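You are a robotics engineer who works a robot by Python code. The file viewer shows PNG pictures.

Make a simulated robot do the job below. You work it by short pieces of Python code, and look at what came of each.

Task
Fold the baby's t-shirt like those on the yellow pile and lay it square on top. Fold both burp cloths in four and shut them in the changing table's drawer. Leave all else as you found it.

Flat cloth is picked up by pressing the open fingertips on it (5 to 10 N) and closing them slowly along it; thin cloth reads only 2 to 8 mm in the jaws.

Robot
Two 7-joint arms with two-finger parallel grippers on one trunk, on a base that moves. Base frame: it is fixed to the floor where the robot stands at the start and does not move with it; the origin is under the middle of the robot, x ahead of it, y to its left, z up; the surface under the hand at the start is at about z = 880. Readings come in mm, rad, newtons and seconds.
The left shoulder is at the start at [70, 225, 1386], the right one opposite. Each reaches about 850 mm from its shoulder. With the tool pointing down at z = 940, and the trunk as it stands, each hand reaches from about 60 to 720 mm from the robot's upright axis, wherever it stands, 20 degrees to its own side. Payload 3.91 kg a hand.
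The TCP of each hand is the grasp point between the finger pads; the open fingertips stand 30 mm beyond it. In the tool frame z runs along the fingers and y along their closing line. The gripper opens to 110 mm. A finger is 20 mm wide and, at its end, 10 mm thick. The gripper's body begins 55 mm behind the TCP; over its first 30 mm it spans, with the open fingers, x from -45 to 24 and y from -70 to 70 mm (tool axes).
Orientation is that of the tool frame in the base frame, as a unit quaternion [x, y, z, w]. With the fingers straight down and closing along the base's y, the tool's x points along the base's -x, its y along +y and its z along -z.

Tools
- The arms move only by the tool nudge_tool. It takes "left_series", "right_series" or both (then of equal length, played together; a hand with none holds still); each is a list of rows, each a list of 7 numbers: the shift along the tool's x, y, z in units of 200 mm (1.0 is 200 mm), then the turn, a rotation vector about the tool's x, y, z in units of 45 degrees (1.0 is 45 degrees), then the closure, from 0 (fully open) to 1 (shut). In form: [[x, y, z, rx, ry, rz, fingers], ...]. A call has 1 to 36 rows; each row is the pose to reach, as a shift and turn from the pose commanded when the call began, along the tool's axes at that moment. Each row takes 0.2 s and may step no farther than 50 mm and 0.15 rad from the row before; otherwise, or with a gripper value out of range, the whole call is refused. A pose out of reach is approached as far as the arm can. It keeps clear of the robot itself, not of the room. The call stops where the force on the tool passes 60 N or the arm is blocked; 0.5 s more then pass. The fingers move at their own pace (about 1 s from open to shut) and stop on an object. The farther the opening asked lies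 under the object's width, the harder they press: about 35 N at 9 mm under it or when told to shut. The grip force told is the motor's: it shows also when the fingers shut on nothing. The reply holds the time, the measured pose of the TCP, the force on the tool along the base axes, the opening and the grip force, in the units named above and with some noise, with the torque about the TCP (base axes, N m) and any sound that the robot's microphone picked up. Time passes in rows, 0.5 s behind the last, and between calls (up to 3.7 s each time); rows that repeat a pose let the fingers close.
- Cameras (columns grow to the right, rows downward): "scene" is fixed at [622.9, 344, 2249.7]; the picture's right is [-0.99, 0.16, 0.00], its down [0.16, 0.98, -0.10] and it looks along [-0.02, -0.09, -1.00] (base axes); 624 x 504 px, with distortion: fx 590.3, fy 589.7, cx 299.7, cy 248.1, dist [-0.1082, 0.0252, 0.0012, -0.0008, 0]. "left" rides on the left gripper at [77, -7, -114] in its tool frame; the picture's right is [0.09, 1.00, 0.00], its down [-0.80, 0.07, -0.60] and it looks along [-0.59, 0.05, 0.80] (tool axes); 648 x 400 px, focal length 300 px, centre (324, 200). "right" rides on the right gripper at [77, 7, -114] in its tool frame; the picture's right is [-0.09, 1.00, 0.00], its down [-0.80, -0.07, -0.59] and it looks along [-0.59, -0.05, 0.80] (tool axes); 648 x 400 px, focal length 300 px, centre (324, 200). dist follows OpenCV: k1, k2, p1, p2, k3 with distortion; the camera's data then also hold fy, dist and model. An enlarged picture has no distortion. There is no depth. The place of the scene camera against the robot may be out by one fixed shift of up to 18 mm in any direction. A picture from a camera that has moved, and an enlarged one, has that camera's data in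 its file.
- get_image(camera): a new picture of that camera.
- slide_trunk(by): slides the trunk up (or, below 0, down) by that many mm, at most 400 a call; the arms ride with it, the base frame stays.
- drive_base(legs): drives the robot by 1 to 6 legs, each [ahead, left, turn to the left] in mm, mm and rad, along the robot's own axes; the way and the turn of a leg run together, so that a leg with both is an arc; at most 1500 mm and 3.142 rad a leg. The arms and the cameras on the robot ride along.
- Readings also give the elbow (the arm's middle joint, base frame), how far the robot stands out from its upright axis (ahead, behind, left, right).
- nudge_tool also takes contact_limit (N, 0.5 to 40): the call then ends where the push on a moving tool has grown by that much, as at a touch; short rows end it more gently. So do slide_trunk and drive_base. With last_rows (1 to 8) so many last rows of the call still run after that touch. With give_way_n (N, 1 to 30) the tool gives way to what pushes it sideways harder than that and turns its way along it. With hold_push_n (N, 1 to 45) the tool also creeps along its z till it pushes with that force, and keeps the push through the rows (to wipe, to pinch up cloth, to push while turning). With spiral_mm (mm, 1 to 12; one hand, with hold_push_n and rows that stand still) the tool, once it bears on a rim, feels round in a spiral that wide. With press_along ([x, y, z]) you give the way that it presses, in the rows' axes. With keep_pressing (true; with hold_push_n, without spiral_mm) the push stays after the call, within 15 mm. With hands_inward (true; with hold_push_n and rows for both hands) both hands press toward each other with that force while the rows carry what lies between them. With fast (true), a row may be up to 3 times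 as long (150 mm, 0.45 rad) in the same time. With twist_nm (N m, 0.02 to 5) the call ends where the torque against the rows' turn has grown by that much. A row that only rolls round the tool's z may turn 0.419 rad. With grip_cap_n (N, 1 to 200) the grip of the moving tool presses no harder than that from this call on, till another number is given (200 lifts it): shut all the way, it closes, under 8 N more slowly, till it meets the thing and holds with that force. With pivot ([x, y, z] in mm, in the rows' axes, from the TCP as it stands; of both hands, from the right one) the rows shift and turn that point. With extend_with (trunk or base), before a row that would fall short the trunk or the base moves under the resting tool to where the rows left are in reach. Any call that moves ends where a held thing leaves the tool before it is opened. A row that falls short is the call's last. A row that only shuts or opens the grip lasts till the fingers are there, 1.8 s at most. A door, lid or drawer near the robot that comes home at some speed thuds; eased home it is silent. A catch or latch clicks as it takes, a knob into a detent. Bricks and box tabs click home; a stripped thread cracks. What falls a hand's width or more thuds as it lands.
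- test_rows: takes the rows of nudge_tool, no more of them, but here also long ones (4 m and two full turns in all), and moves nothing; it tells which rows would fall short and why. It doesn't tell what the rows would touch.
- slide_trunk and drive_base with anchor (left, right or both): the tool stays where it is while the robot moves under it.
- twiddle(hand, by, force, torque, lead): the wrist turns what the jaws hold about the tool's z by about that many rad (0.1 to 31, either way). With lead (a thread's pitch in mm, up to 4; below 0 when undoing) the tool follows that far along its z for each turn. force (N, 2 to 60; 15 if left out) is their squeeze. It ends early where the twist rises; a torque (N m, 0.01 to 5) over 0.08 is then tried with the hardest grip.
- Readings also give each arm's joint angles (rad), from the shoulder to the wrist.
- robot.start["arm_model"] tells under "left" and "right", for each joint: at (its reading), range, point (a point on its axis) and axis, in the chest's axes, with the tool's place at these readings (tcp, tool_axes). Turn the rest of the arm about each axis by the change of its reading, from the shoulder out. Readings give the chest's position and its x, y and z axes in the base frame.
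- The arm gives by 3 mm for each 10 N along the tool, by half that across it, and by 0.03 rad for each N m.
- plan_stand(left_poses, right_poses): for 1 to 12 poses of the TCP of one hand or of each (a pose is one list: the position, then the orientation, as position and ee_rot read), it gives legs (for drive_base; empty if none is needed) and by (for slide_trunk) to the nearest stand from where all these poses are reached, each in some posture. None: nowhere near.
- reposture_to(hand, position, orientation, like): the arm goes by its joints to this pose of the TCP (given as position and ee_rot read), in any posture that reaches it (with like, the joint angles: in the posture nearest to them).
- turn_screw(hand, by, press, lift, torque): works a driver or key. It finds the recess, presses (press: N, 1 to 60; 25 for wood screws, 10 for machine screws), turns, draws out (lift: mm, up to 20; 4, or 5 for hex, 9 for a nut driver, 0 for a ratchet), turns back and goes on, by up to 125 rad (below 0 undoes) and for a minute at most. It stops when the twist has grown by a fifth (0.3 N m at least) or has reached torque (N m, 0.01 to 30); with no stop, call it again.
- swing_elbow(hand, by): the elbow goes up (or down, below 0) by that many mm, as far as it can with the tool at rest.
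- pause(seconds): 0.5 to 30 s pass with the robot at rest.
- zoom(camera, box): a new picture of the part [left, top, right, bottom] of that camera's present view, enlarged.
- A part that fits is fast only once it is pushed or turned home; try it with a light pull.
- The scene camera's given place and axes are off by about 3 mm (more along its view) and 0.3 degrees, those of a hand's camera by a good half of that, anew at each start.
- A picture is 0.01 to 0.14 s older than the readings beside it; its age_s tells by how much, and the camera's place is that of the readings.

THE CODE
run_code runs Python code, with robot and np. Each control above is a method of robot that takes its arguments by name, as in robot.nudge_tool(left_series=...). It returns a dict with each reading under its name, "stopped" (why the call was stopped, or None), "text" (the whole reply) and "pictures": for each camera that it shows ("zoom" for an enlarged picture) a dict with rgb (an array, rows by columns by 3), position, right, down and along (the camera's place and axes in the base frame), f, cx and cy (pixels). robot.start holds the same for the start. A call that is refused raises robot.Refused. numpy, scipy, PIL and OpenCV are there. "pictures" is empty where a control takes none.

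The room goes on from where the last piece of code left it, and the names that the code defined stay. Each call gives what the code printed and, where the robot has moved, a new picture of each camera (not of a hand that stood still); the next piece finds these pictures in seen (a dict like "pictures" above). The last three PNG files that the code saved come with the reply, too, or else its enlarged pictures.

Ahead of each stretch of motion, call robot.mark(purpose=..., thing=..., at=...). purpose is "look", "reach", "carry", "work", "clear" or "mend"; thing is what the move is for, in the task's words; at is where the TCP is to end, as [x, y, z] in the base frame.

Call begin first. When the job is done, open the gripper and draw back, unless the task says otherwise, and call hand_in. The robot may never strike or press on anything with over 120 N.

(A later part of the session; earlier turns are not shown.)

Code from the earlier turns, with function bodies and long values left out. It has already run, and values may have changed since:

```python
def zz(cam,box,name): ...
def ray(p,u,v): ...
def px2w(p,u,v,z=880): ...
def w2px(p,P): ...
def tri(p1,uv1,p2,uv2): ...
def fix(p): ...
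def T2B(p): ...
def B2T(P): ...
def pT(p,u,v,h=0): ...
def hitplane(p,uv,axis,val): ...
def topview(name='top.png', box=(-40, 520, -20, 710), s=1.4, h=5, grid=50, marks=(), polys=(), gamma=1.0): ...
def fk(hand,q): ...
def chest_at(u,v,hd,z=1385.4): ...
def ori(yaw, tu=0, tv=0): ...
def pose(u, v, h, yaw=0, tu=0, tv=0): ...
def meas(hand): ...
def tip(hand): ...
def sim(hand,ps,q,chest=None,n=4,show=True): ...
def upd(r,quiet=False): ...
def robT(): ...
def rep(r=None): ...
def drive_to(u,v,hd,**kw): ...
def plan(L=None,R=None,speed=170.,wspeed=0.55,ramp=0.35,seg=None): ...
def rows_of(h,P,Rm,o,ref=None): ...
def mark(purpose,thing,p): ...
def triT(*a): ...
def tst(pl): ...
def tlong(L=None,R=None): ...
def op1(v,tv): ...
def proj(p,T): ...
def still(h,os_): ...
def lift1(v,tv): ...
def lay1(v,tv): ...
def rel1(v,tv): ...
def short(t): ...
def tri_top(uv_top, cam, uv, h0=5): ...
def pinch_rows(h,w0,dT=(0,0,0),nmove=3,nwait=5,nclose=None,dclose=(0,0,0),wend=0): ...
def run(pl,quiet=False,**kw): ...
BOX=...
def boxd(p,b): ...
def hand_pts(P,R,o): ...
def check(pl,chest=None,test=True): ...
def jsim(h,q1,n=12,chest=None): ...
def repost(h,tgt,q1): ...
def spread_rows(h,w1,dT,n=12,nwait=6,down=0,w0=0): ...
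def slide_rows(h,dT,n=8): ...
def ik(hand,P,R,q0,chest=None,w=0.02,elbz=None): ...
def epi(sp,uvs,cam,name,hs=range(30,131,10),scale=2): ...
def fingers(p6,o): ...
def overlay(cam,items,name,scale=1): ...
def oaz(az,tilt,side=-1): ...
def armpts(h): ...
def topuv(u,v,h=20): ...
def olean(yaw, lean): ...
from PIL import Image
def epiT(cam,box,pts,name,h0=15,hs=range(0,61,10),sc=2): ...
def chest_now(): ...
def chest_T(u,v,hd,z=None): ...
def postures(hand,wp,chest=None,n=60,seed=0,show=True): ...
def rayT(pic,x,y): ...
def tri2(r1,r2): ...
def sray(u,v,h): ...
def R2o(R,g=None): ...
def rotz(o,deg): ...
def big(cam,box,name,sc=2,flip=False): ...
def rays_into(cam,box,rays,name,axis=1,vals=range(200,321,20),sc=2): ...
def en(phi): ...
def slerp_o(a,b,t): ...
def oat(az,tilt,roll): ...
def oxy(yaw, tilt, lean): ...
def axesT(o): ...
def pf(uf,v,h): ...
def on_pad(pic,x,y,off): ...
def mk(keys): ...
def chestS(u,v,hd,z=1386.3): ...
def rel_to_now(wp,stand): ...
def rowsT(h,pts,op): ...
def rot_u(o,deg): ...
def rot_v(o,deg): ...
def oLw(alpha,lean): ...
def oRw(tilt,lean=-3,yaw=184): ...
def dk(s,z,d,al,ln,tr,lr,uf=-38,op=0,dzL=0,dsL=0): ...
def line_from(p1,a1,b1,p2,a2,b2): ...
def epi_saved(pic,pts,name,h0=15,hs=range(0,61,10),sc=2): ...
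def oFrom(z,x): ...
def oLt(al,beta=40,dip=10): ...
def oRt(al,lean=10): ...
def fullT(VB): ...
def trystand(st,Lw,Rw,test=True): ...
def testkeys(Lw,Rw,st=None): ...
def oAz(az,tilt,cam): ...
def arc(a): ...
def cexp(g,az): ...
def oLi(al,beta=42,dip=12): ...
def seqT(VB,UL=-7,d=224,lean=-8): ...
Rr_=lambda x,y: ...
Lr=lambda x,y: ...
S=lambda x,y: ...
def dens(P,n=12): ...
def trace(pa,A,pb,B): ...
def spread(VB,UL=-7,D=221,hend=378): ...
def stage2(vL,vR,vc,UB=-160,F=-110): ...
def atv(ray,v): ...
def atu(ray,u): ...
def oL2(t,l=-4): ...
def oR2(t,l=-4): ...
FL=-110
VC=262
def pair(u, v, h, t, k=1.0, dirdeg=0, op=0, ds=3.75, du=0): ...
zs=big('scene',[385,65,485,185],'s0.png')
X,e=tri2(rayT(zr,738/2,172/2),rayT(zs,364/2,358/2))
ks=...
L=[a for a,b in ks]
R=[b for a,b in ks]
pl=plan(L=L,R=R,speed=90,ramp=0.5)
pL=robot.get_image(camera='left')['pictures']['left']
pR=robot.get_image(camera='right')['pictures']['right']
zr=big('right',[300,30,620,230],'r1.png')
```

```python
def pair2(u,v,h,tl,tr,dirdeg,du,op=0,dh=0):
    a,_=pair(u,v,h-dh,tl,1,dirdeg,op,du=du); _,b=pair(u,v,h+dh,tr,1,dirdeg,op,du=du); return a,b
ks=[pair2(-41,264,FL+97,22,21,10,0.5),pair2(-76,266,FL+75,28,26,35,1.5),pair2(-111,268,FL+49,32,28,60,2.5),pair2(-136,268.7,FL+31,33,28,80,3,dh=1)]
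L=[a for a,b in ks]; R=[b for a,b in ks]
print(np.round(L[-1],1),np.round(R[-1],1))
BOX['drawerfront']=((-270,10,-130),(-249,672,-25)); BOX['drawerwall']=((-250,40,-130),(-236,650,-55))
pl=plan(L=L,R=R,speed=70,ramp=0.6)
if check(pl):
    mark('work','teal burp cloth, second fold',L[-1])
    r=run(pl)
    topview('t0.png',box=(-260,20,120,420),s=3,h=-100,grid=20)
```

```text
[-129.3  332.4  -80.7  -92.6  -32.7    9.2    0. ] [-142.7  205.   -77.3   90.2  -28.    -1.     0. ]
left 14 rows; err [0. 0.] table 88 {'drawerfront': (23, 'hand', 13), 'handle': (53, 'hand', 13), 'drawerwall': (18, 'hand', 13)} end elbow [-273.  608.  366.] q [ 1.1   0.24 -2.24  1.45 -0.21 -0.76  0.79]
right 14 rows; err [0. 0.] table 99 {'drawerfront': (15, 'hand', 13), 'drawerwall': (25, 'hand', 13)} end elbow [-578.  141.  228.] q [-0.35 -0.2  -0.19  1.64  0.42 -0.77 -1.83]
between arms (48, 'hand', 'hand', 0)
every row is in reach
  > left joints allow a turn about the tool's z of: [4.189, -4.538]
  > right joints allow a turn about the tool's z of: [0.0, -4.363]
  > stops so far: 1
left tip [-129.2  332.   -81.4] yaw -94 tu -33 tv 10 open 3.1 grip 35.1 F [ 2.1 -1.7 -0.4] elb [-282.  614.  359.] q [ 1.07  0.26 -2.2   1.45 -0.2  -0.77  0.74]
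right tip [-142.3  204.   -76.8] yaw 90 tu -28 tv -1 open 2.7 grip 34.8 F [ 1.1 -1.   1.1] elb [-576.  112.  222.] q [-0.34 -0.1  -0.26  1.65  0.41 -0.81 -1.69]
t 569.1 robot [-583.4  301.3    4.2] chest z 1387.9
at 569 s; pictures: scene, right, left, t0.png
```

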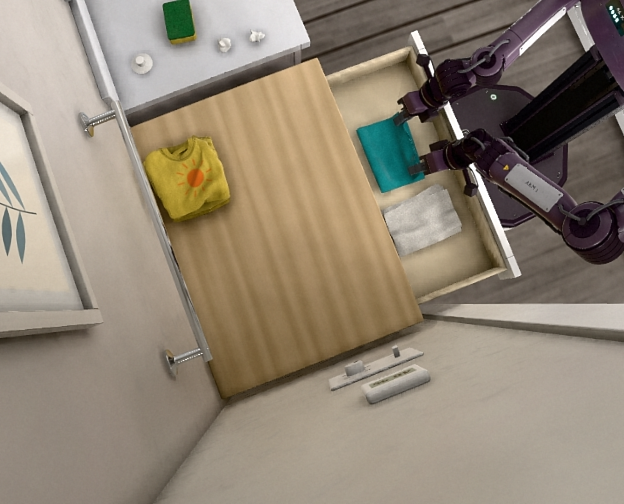

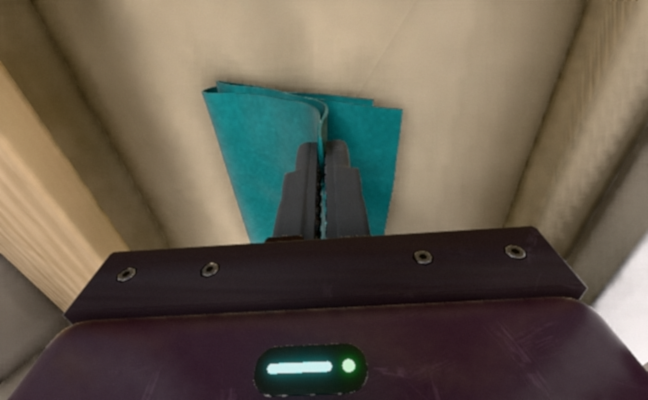

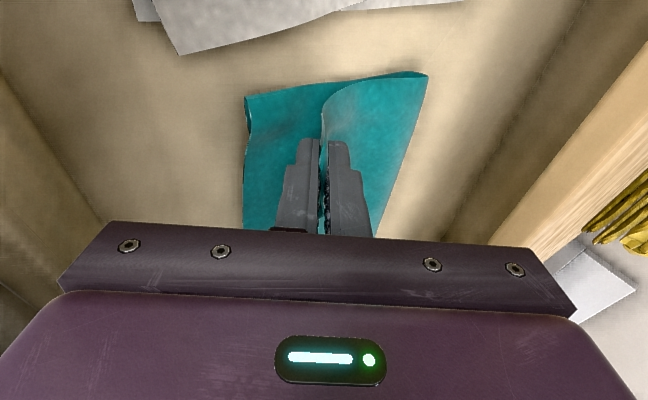

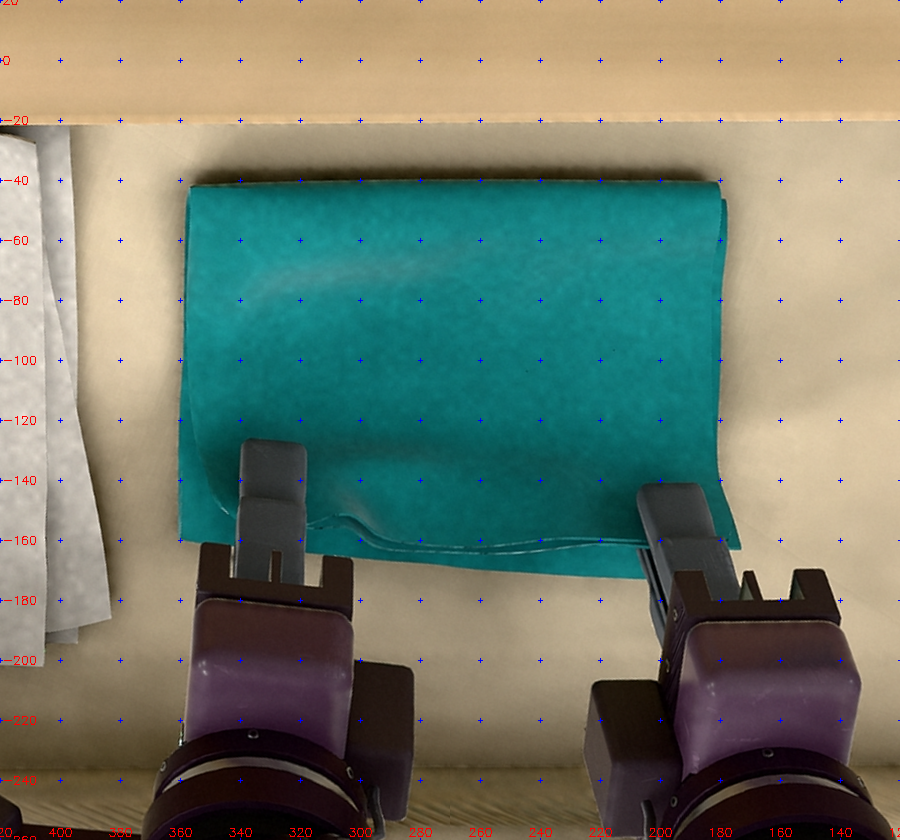

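```python
l0=L[-1]; r0=R[-1]
def back(w,d,t,op,du=0,o=None):
    a=np.radians(t); return (w[0]-d*np.sin(a)+du,w[1],w[2]+d*np.cos(a))+(o or tuple(w[3:6]))+(op,)
Lr=[back(l0,0,33,9),back(l0,2,33,12,-1),back(l0,24,33,14,-5),back(l0,60,33,16,-6),(-205,338,40)+oL2(28,-4)+(16,)]
Rr=[back(r0,0,28,9),back(r0,2,28,12,-1),back(r0,24,28,14,-4),back(r0,60,28,16,-4),(-175,150,70)+oR2(24,-1)+(30,)]
pl=plan(L=Lr,R=Rr,speed=120,ramp=0.25,seg=[0.3,0.6,0.6,None,None])
if check(pl):
    mark('clear','teal burp cloth',Lr[-1])
    r=run(pl)
    topview('t0.png',box=(-260,20,120,560),s=2.5,h=-100,grid=20)
    pL=r['pictures']['left']; Image.fromarray(pL['rgb']).resize((1296,800),Image.LANCZOS).save('l0.png')
    pR=r['pictures']['right']; Image.fromarray(pR['rgb']).resize((1296,800),Image.LANCZOS).save('r0.png')
```

```text
left 15 rows; err [0. 0.] table 1000000000 {'drawerfront': (8, 'hand', 7), 'handle': (51, 'hand', 6), 'drawerwall': (17, 'hand', 0)} end elbow [-302.  662.  359.] q [ 1.01  0.45 -1.76  1.93 -0.99 -1.07  1.1 ]
right 15 rows; err [0. 0.] table 1000000000 {'drawerfront': (9, 'hand', 6), 'drawerwall': (25, 'hand', 1)} end elbow [-588.   44.  227.] q [-0.4   0.13 -0.37  2.18  0.8  -1.29 -1.93]
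between arms (49, 'hand', 'hand', 0)
every row is in reach
  > left joints allow a turn about the tool's z of: [4.887, -5.061]
  > right joints allow a turn about the tool's z of: [0.698, -3.665]
  > stops so far: 1
left tip [-205.6  338.    40.4] yaw -92 tu -29 tv 4 open 16.1 grip 0.2 F [ 0.1 -1.7 -0.9] elb [-310.  664.  351.] q [ 0.97  0.45 -1.73  1.93 -0.99 -1.11  1.07]
right tip [-175.   150.5   70.4] yaw 91 tu -24 tv -1 open 28.4 grip 0.1 F [-0.3 -0.5  0.3] elb [-591.   47.  228.] q [-0.4   0.12 -0.37  2.18  0.81 -1.29 -1.95]
t 572.7 robot [-583.4  301.3    4.2] chest z 1388.1
Traceback (most recent call last):
  File "code306", line 11, in <module>
    pL=r['pictures']['left']; Image.fromarray(pL['rgb']).resize((1296,800),Image.LANCZOS).save('l0.png')
       ~~~~~~~~~~~~~^^^^^^^^
KeyError: 'left'
at 573 s; pictures: scene, right, left, t0.png
```

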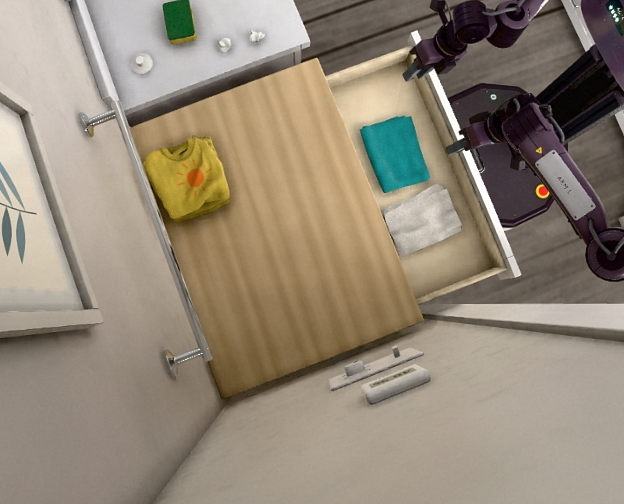

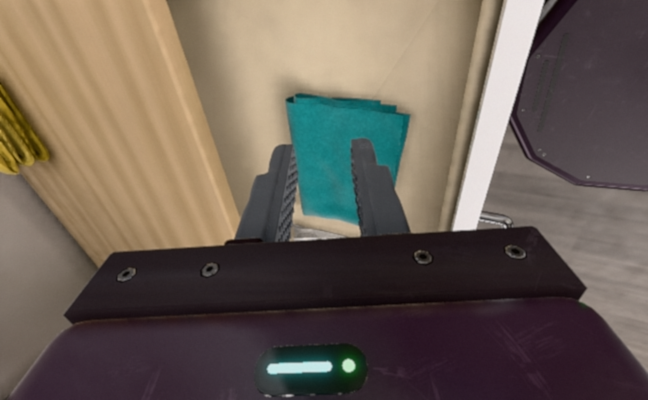

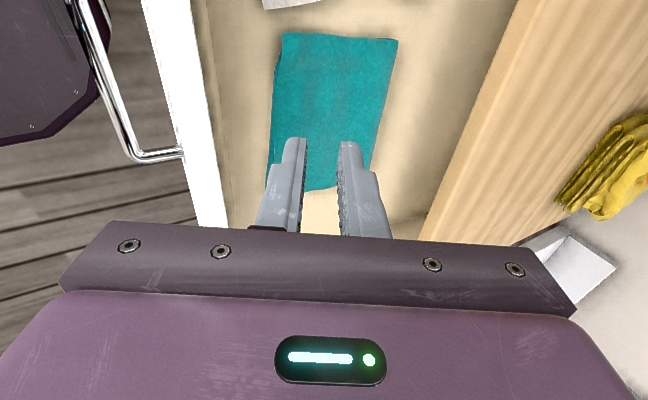

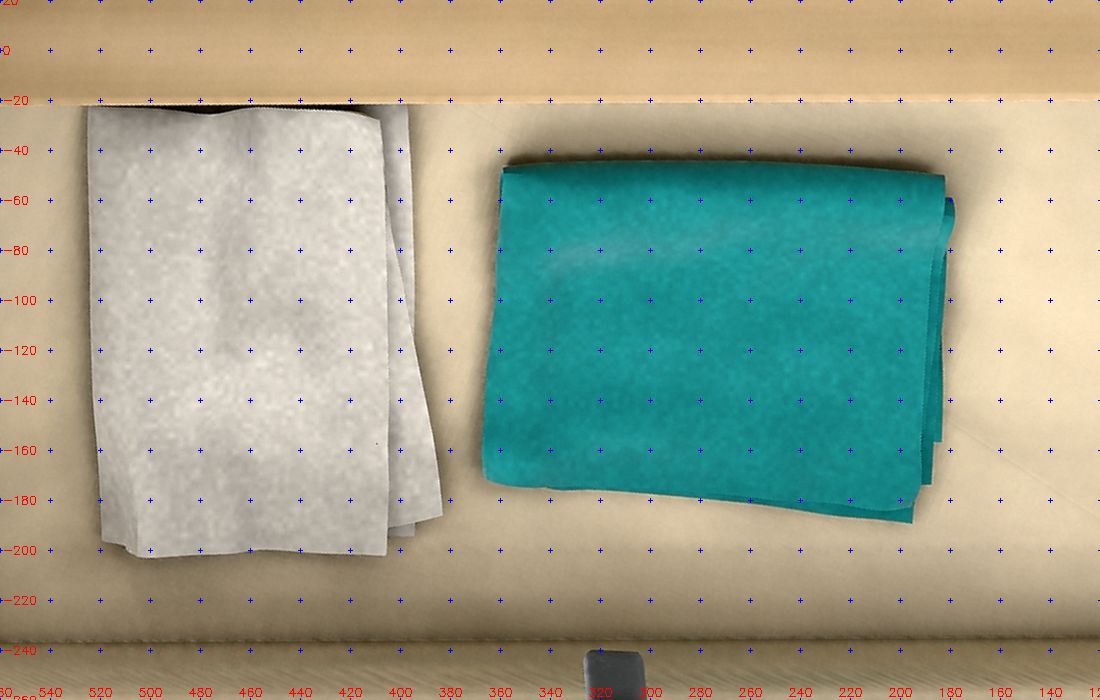

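```python
zr=big('right',[270,70,430,170],'r1.png')
zl=big('left',[250,10,420,130],'l1.png')
zs=big('scene',[350,105,440,200],'s0.png')
```

```text
at 573 s; pictures: r1.png, l1.png, s0.png
```

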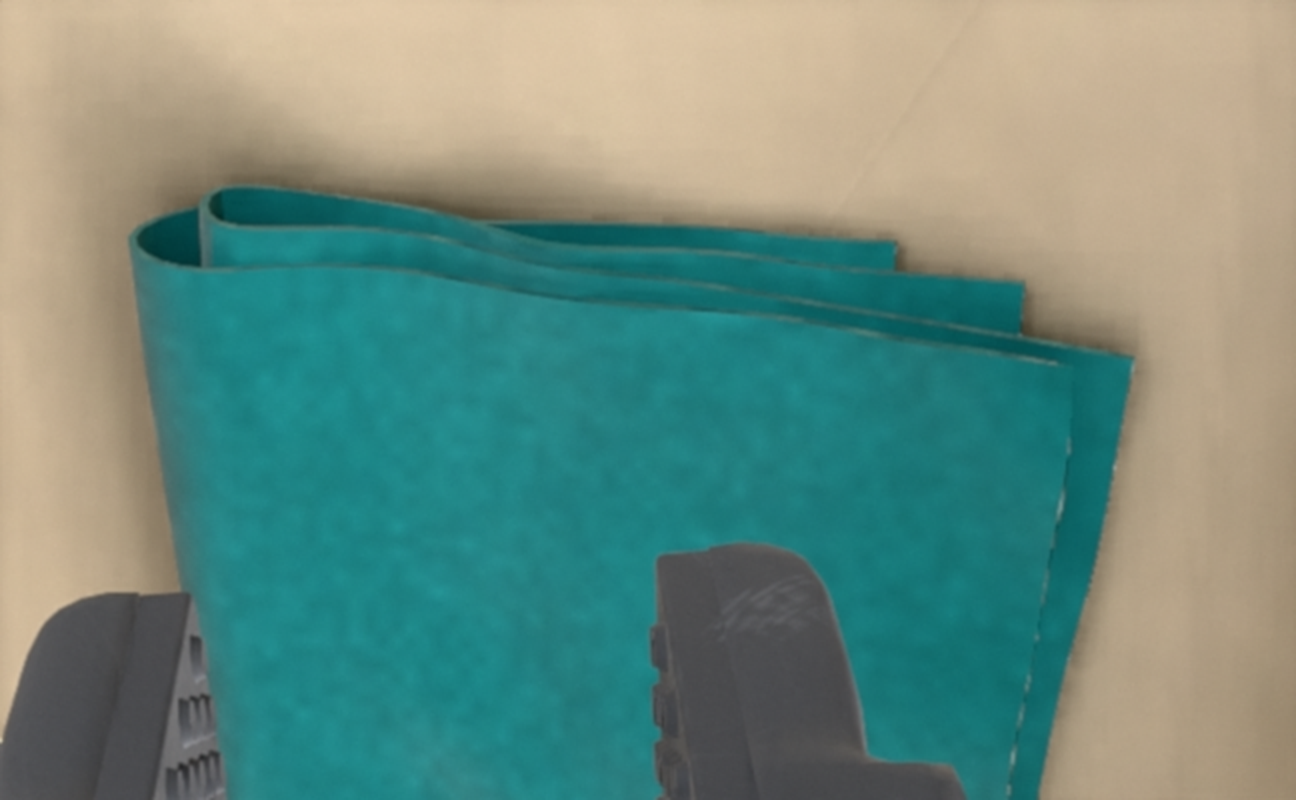

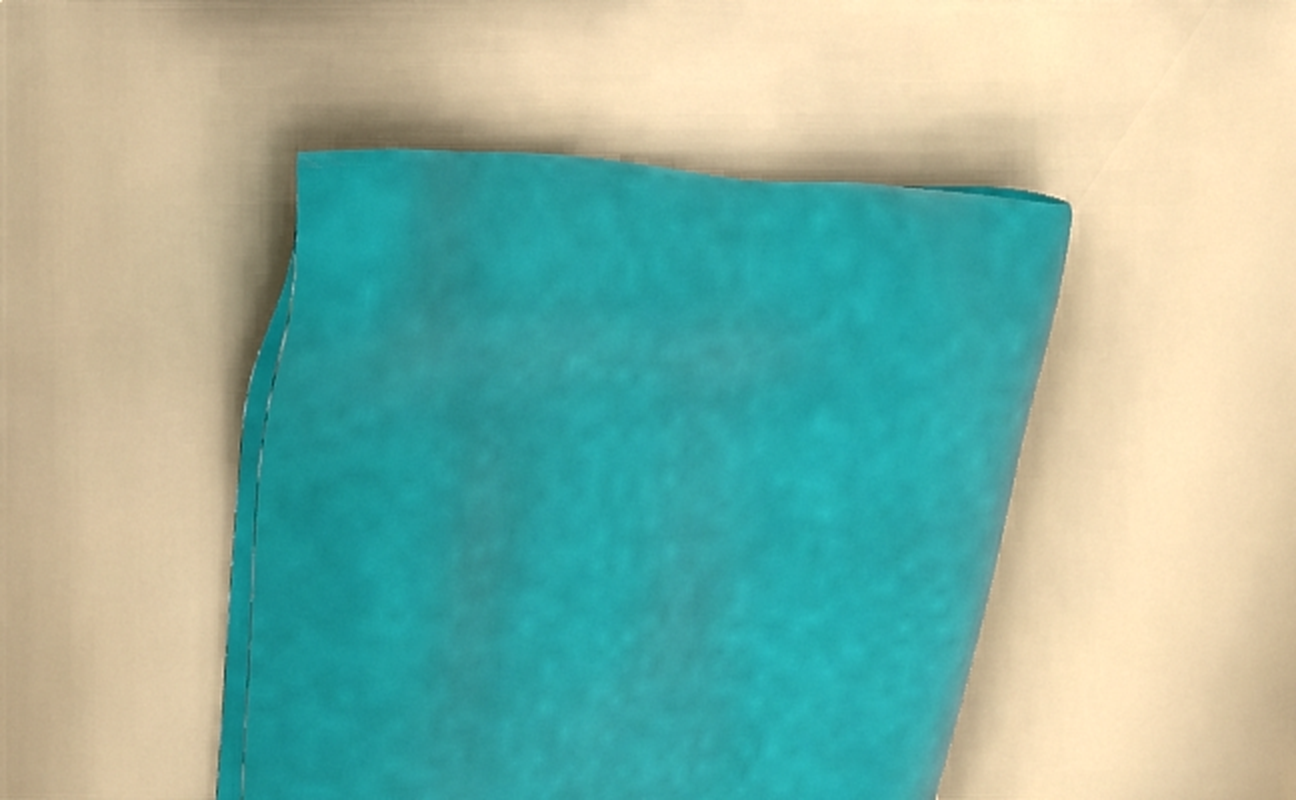

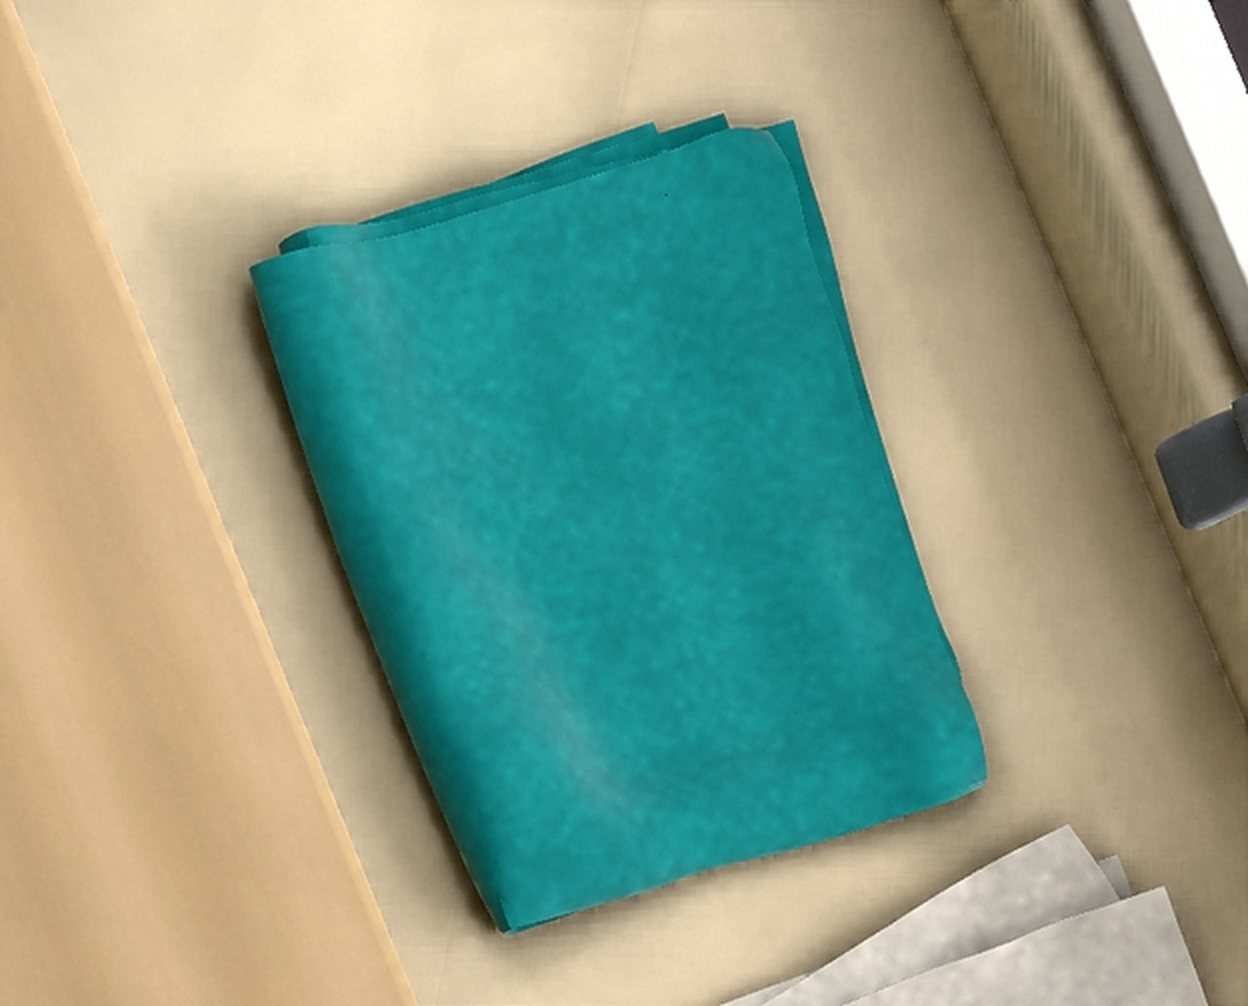

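```python
pL=robot.get_image(camera='left')['pictures']['left']
for px in [(112,95),(95,50)]: print('bar',pT(pL,*px,-77).round(1))
def pushpose(ubar,t,gap=0):
    a=np.radians(t); y=np.array([np.cos(a),np.sin(a)]); z=np.array([np.sin(a),-np.cos(a)])
    p=np.array([ubar-gap,-77])-(5.3+11.5)*y+13*z
    return (p[0],341,p[1])+oL2(t,0)+(3,)
for t0 in (15,22,30):
    L=[(-270,340,32)+oL2((28+t0)/2,-2)+(8,),(-330,341,-15)+oL2(t0,0)+(3,),(-336,341,-65)+oL2(t0,0)+(3,),pushpose(-304,t0,10),pushpose(-200,(t0+30)/2),pushpose(-50,30),pushpose(-15,30)]
    print(t0,np.round(L[3],1),np.round(L[-1],1))
    pl=plan(L=L,speed=150); check(pl)
```

```text
bar [-303.1  336.8  -77. ]
bar [-303.1  364.3  -77. ]
15 [-326.9  341.   -93.9  -90.   -15.    -0.     3. ] [-23.  341.  -96.7 -90.  -30.   -0.    3. ]
left 20 rows; err [0.1 0. ] table 1000000000 {'drawerfront': (0, 'hand', 13), 'handle': (29, 'hand', 13), 'drawerwall': (11, 'hand', 14)} end elbow [-261.  518.  371.] q [ 1.13 -0.07 -2.3   0.9  -0.5  -0.43  1.02]
between arms (61, 'j5', 'j5', 4)
every row is in reach
22 [-324.7  341.   -95.3  -90.   -22.     0.     3. ] [-23.  341.  -96.7 -90.  -30.   -0.    3. ]
left 20 rows; err [0. 0.] table 1000000000 {'drawerfront': (0, 'hand', 12), 'handle': (24, 'hand', 12), 'drawerwall': (7, 'hand', 14)} end elbow [-272.  539.  351.] q [ 1.05  0.02 -2.09  0.9  -0.49 -0.52  0.79]
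between arms (70, 'wrist', 'j5', 1)
every row is in reach
30 [-322.   341.   -96.7  -90.   -30.    -0.     3. ] [-23.  341.  -96.7 -90.  -30.   -0.    3. ]
left 20 rows; err [0. 0.] table 1000000000 {'drawerfront': (0, 'hand', 12), 'handle': (18, 'hand', 12), 'drawerwall': (3, 'hand', 14)} end elbow [-261.  518.  371.] q [ 1.13 -0.06 -2.3   0.9  -0.5  -0.43  1.02]
between arms (71, 'wrist', 'j5', 1)
every row is in reach
at 573 s; pictures: scene
```

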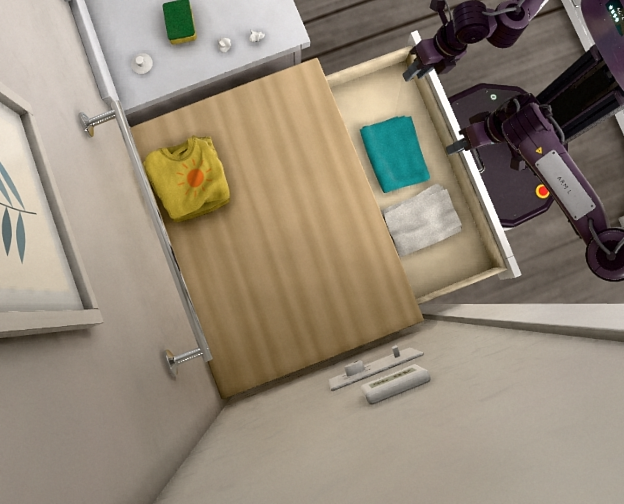

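```python
T=31
L=[(-270,340,32)+oL2(29,-2)+(8,),(-330,341,-15)+oL2(T,0)+(3,),(-337,341,-68)+oL2(T,0)+(3,),pushpose(-303.5,T,9)]
pl=plan(L=L,speed=150,ramp=0.4)
if check(pl):
    mark('reach',"changing table's drawer handle",L[-1])
    r=run(pl)
    if not r['stopped']:
        L=[pushpose(-295,T),pushpose(-80,T),pushpose(-50,T)]
        pl=plan(L=L,speed=120,ramp=0.4,seg=[0.4,None,0.5])
        t=tst(pl); print(short(t))
        if t.startswith('every'):
            mark('work',"changing table's drawer",pushpose(-20,T))
            r=run(pl); print(r['text'][-400:])
```

```text
left 10 rows; err [0. 0.] table 1000000000 {'drawerfront': (54, 'hand', 9)} end elbow [-291.  557.  327.] q [ 0.96  0.07 -2.39  1.66 -0.61 -1.21  1.37]
between arms (71, 'wrist', 'j5', 1)
every row is in reach
  > left joints allow a turn about the tool's z of: [4.887, -4.712]
  > stops so far: 1
left tip [-320.4  340.3  -96.8] yaw -90 tu -31 tv -0 open 2.4 grip 0.0 F [ 1.  -1.6 -0.4] elb [-292.  556.  326.] q [ 0.96  0.06 -2.39  1.66 -0.64 -1.2   1.4 ]
right tip [-174.6  149.9   69.8] yaw 90 tu -24 tv -1 open 28.4 grip 0.0 F [-0.6 -0.4  0.3] elb [-590.   46.  228.] q [-0.4   0.13 -0.37  2.18  0.82 -1.29 -1.95]
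t 574.9 robot [-583.4  301.3    4.2] chest z 1387.7
every row is in reach
  > left joints allow a turn about the tool's z of: [4.363, -4.363]
  > stops so far: 1
left tip [-58.6 341.4 -98.3] yaw -90 tu -31 tv 0 open 1.5 grip 0.1 F [-2.7 -0.2 -7.9] elb [-267.  550.  363.] q [ 1.1   0.04 -2.2   1.08 -0.48 -0.6   0.94]
right tip [-174.4  150.1   69.9] yaw 90 tu -24 tv -1 open 28.4 grip 0.1 F [-0.3  0.7  1.1] elb [-591.   46.  228.] q [-0.4   0.13 -0.37  2.19  0.82 -1.29 -1.95]
t 578.4 robot [-583.4  301.3    4.2] chest z 1388.1
 0.815, -1.288, -1.95]
right_elbow: [-112.0, -300.0, 1106.0]
left joints allow a turn about the tool's z of: [4.363, -4.363]
trunk travel left (down, up): [-883.0, 57.0]
robot x, y, heading: [-154.6, -48.2, 0.273]
stands out: [540.0, 260.0, 300.0, 320.0]
chest position: [-148.2, -45.2, 1388.1]
chest axes: [[0.9621, 0.2728, -0.0035], [-0.2728, 0.9621, 0.0005], [0.0035, 0.0005, 1.0]]
stops so far: 1
at 578 s; pictures: scene, left
```

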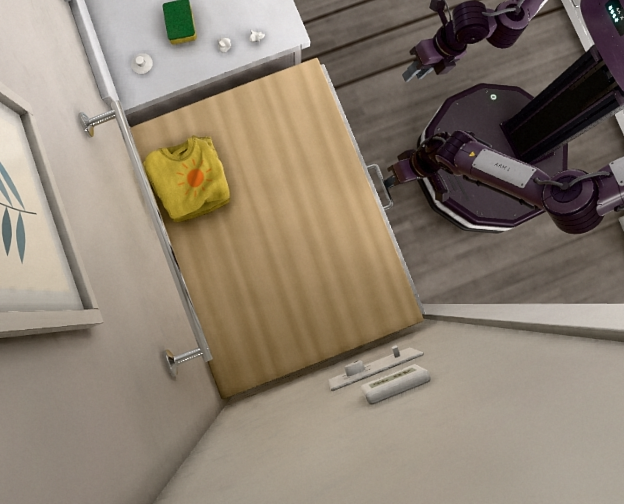

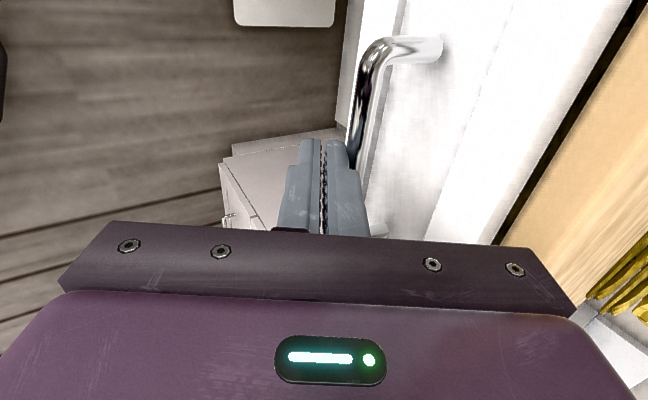

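```python
w=pushpose(-14,T); w=(w[0],w[1],w[2]-2)+w[3:]
pl=plan(L=[w],speed=25,ramp=0.3)
mark('work',"changing table's drawer",pushpose(-20,T))
r=run(pl,contact_limit=9); print(r['stopped']); print([l for l in r['text'].split('\n') if 'sound' in l or 'heard' in l])
zl=big('left',[300,0,648,260],'l1.png')
```

```text
> left joints allow a turn about the tool's z of: [4.189, -4.189]
  > heard: thud
  > stops so far: 1
left tip [-25.2 341.7 -98.1] yaw -90 tu -31 tv -0 open 1.0 grip 0.1 F [-7.9  3.4 -2.6] elb [-270.  533.  359.] q [ 1.08 -0.01 -2.18  0.92 -0.48 -0.51  0.88]
right tip [-176.1  150.6   70.4] yaw 91 tu -24 tv -1 open 28.4 grip 0.1 F [-0.2  0.4  1. ] elb [-591.   47.  228.] q [-0.4   0.12 -0.37  2.18  0.81 -1.29 -1.95]
t 580.5 robot [-583.6  301.4    4.2] chest z 1388.3
None
['heard: thud']
at 580 s; pictures: scene, left, l1.png
```

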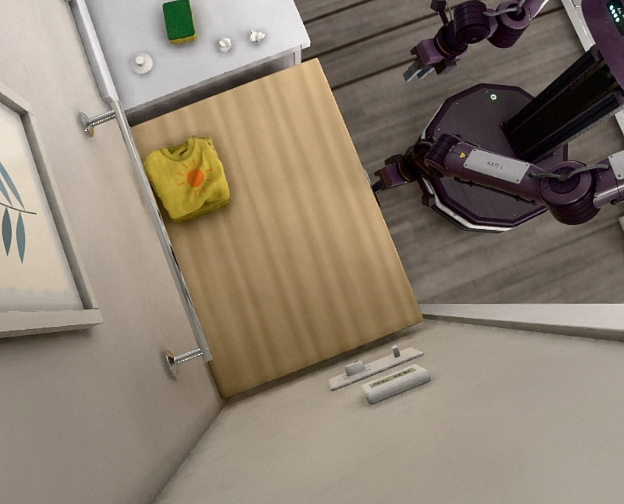

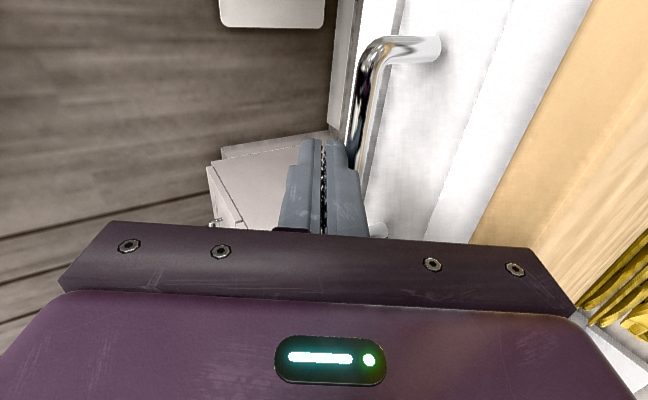

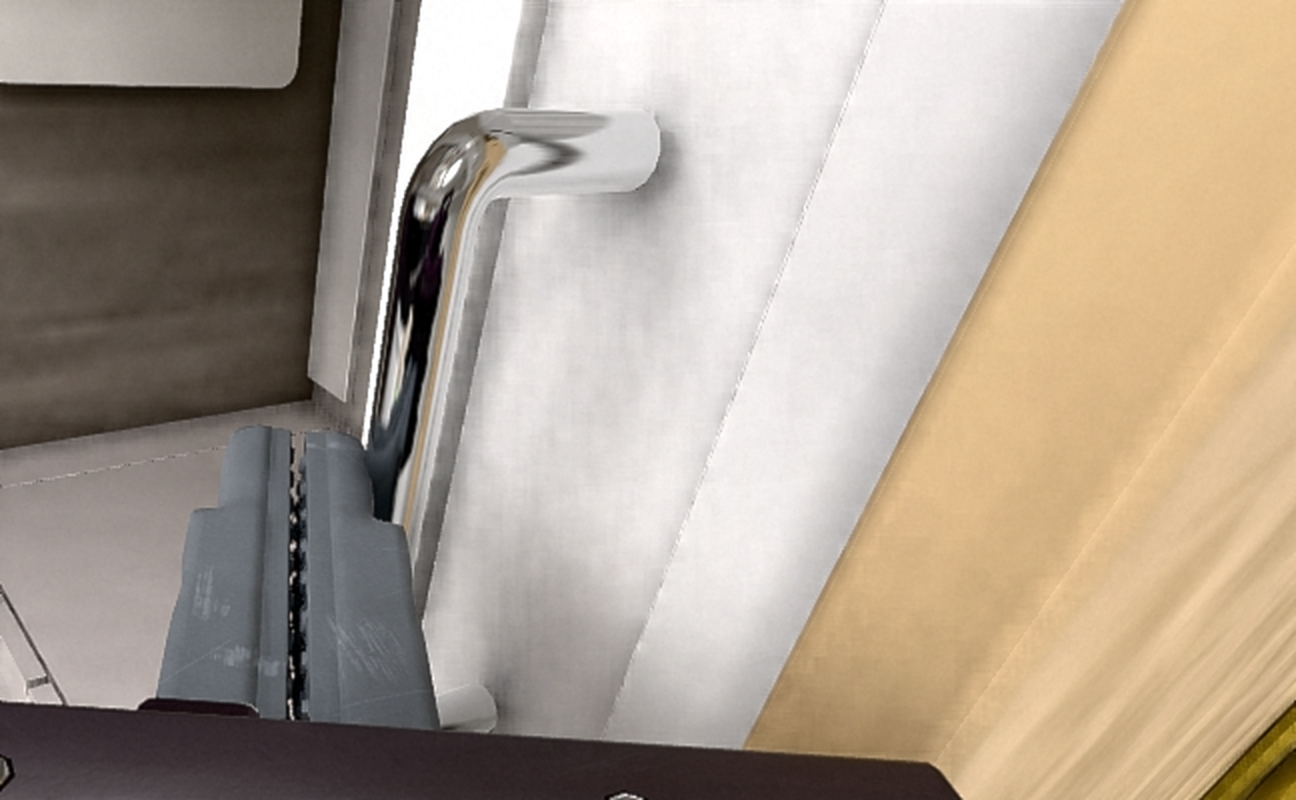

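```python
for px in [(432,260),(415,380)]: print('bar',pT(zl,px[0]/2,px[1]/2,-77).round(1))
print('post',pT(zl,655/2,150/2,-77).round(1))
zs=big('scene',[340,150,420,230],'s0.png')
im0=robot.start['pictures']['scene']['rgb']; Image.fromarray(im0).resize((1248,1008),Image.LANCZOS).save('start.png')
```

```text
bar [-22.6 384.5 -77. ]
bar [-22.1 367.7 -77. ]
post [ 15.2 397.4 -77. ]
at 580 s; pictures: s0.png, start.png
```

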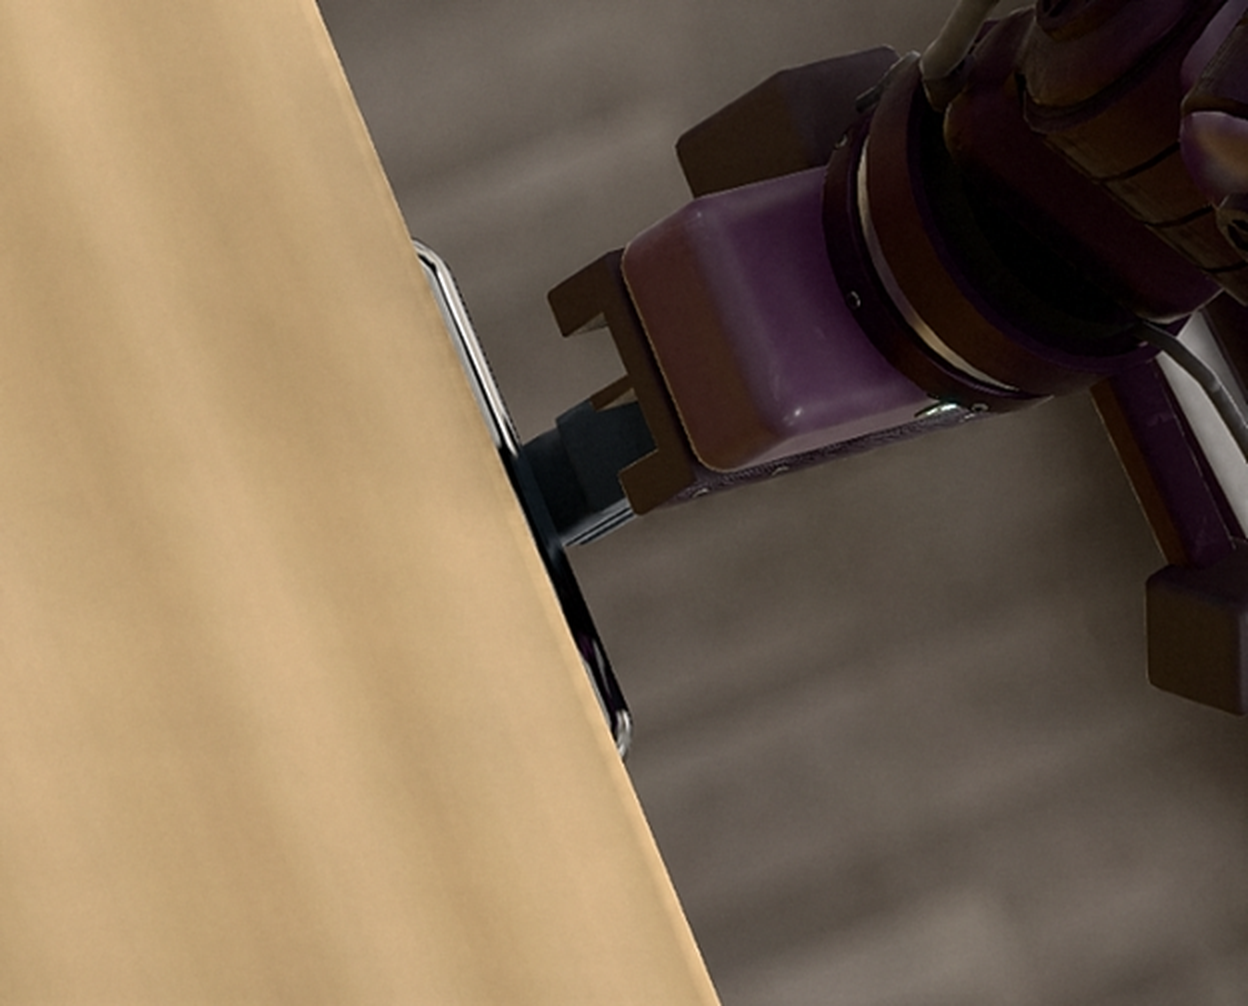

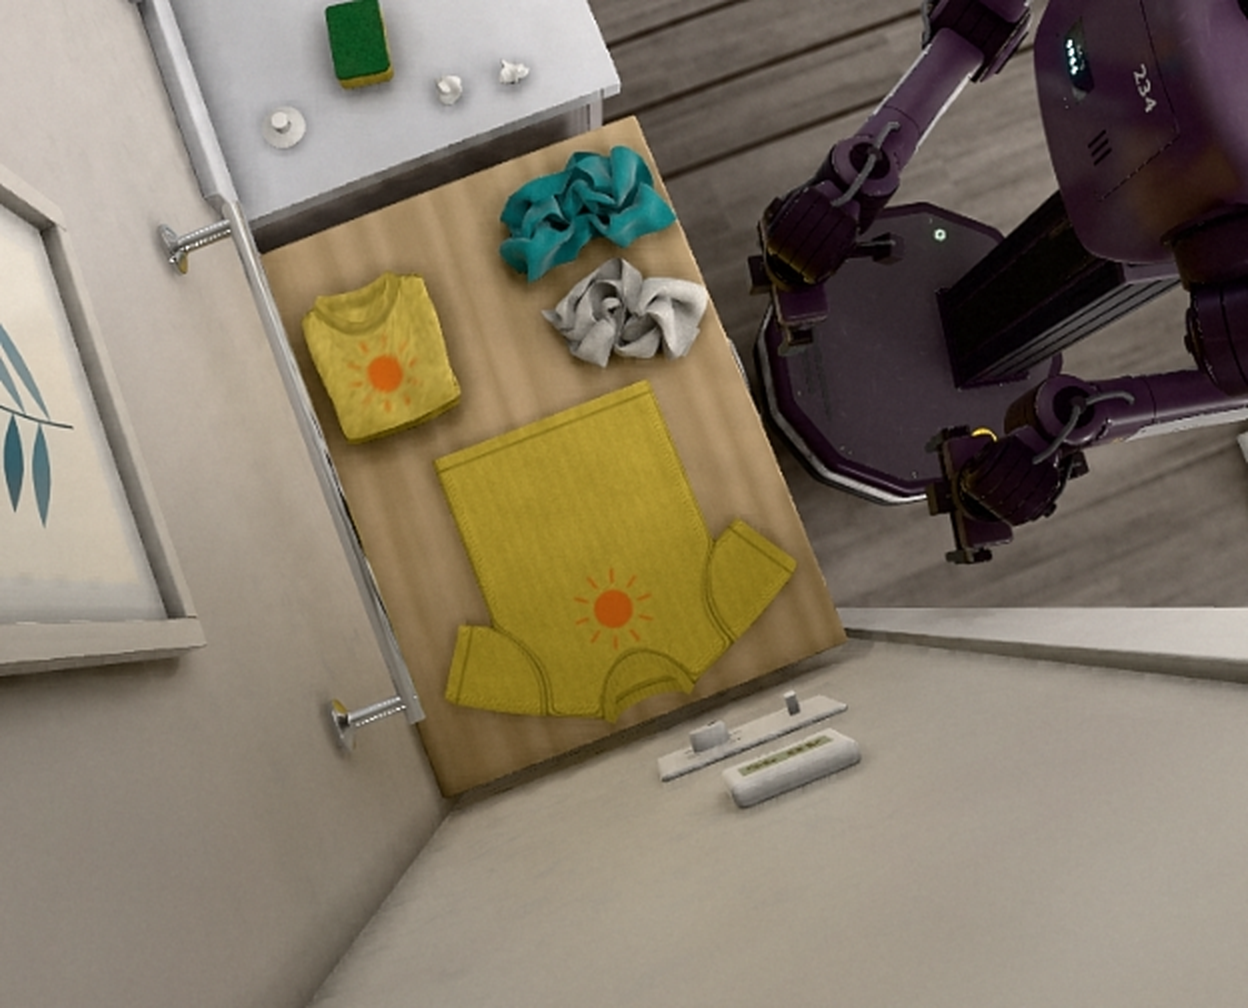

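```python
tl=tip('left'); tr=tip('right')
L=[(tl[0]-25,tl[1],tl[2]+10)+oL2(T,0)+(4,),(-110,365,-20)+oL2(26,0)+(45,),(-170,410,75)+oL2(22,0)+(100,)]
R=[(tr[0],tr[1]-2,tr[2])+oR2(24,-1)+(32,),(tr[0],tr[1]-10,tr[2]+2)+oR2(24,-1)+(60,),(tr[0],tr[1]-20,tr[2]+5)+oR2(24,-1)+(100,)]
pl=plan(L=L,R=R,speed=170,ramp=0.4)
BOX.pop('drawerwall'); BOX['drawerfront']=((16,10,-130),(36,672,-25)); BOX['handle']=((-27,285,-84),(16,398,-70))
if check(pl):
    mark('clear',"changing table's drawer",L[-1])
    r=run(pl)
    zs=big('scene',[125,120,250,235],'s0.png')
    zs1=big('scene',[340,150,420,230],'s1.png')
    now=robot.get_image(camera='scene')['pictures']['scene']['rgb']
    Image.fromarray(np.concatenate([im0,now],1)).save('cmp.png')
```

```text
left 10 rows; err [0. 0.] table 1000000000 {'drawerfront': (53, 'hand', 0), 'handle': (69, 'hand', 0)} end elbow [-272.  680.  465.] q [ 1.43  0.5  -1.99  1.98 -1.06 -0.68  1.31]
right 10 rows; err [0. 0.] table 1000000000 {} end elbow [-602.   64.  230.] q [-0.43  0.05 -0.27  2.21  0.74 -1.3  -2.  ]
between arms (102, 'wrist', 'hand', 2)
every row is in reach
  > left joints allow a turn about the tool's z of: [4.712, -1.92]
  > right joints allow a turn about the tool's z of: [0.698, -3.665]
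  > stops so far: 1
left tip [-167.5  409.7   75.5] yaw -90 tu -23 tv -0 open 100.2 grip 0.1 F [ 2.  -0.6  1. ] elb [-270.  679.  467.] q [ 1.44  0.49 -2.01  1.99 -1.06 -0.7   1.33]
right tip [-175.   130.7   74.6] yaw 90 tu -24 tv -1 open 100.4 grip 0.0 F [ 0.9 -0.5 -1.1] elb [-607.   74.  232.] q [-0.45  0.02 -0.24  2.22  0.7  -1.29 -2.01]
t 582.7 robot [-583.4  301.3    4.2] chest z 1388.4
at 583 s; pictures: scene, right, left, s0.png, s1.png, cmp.png
```

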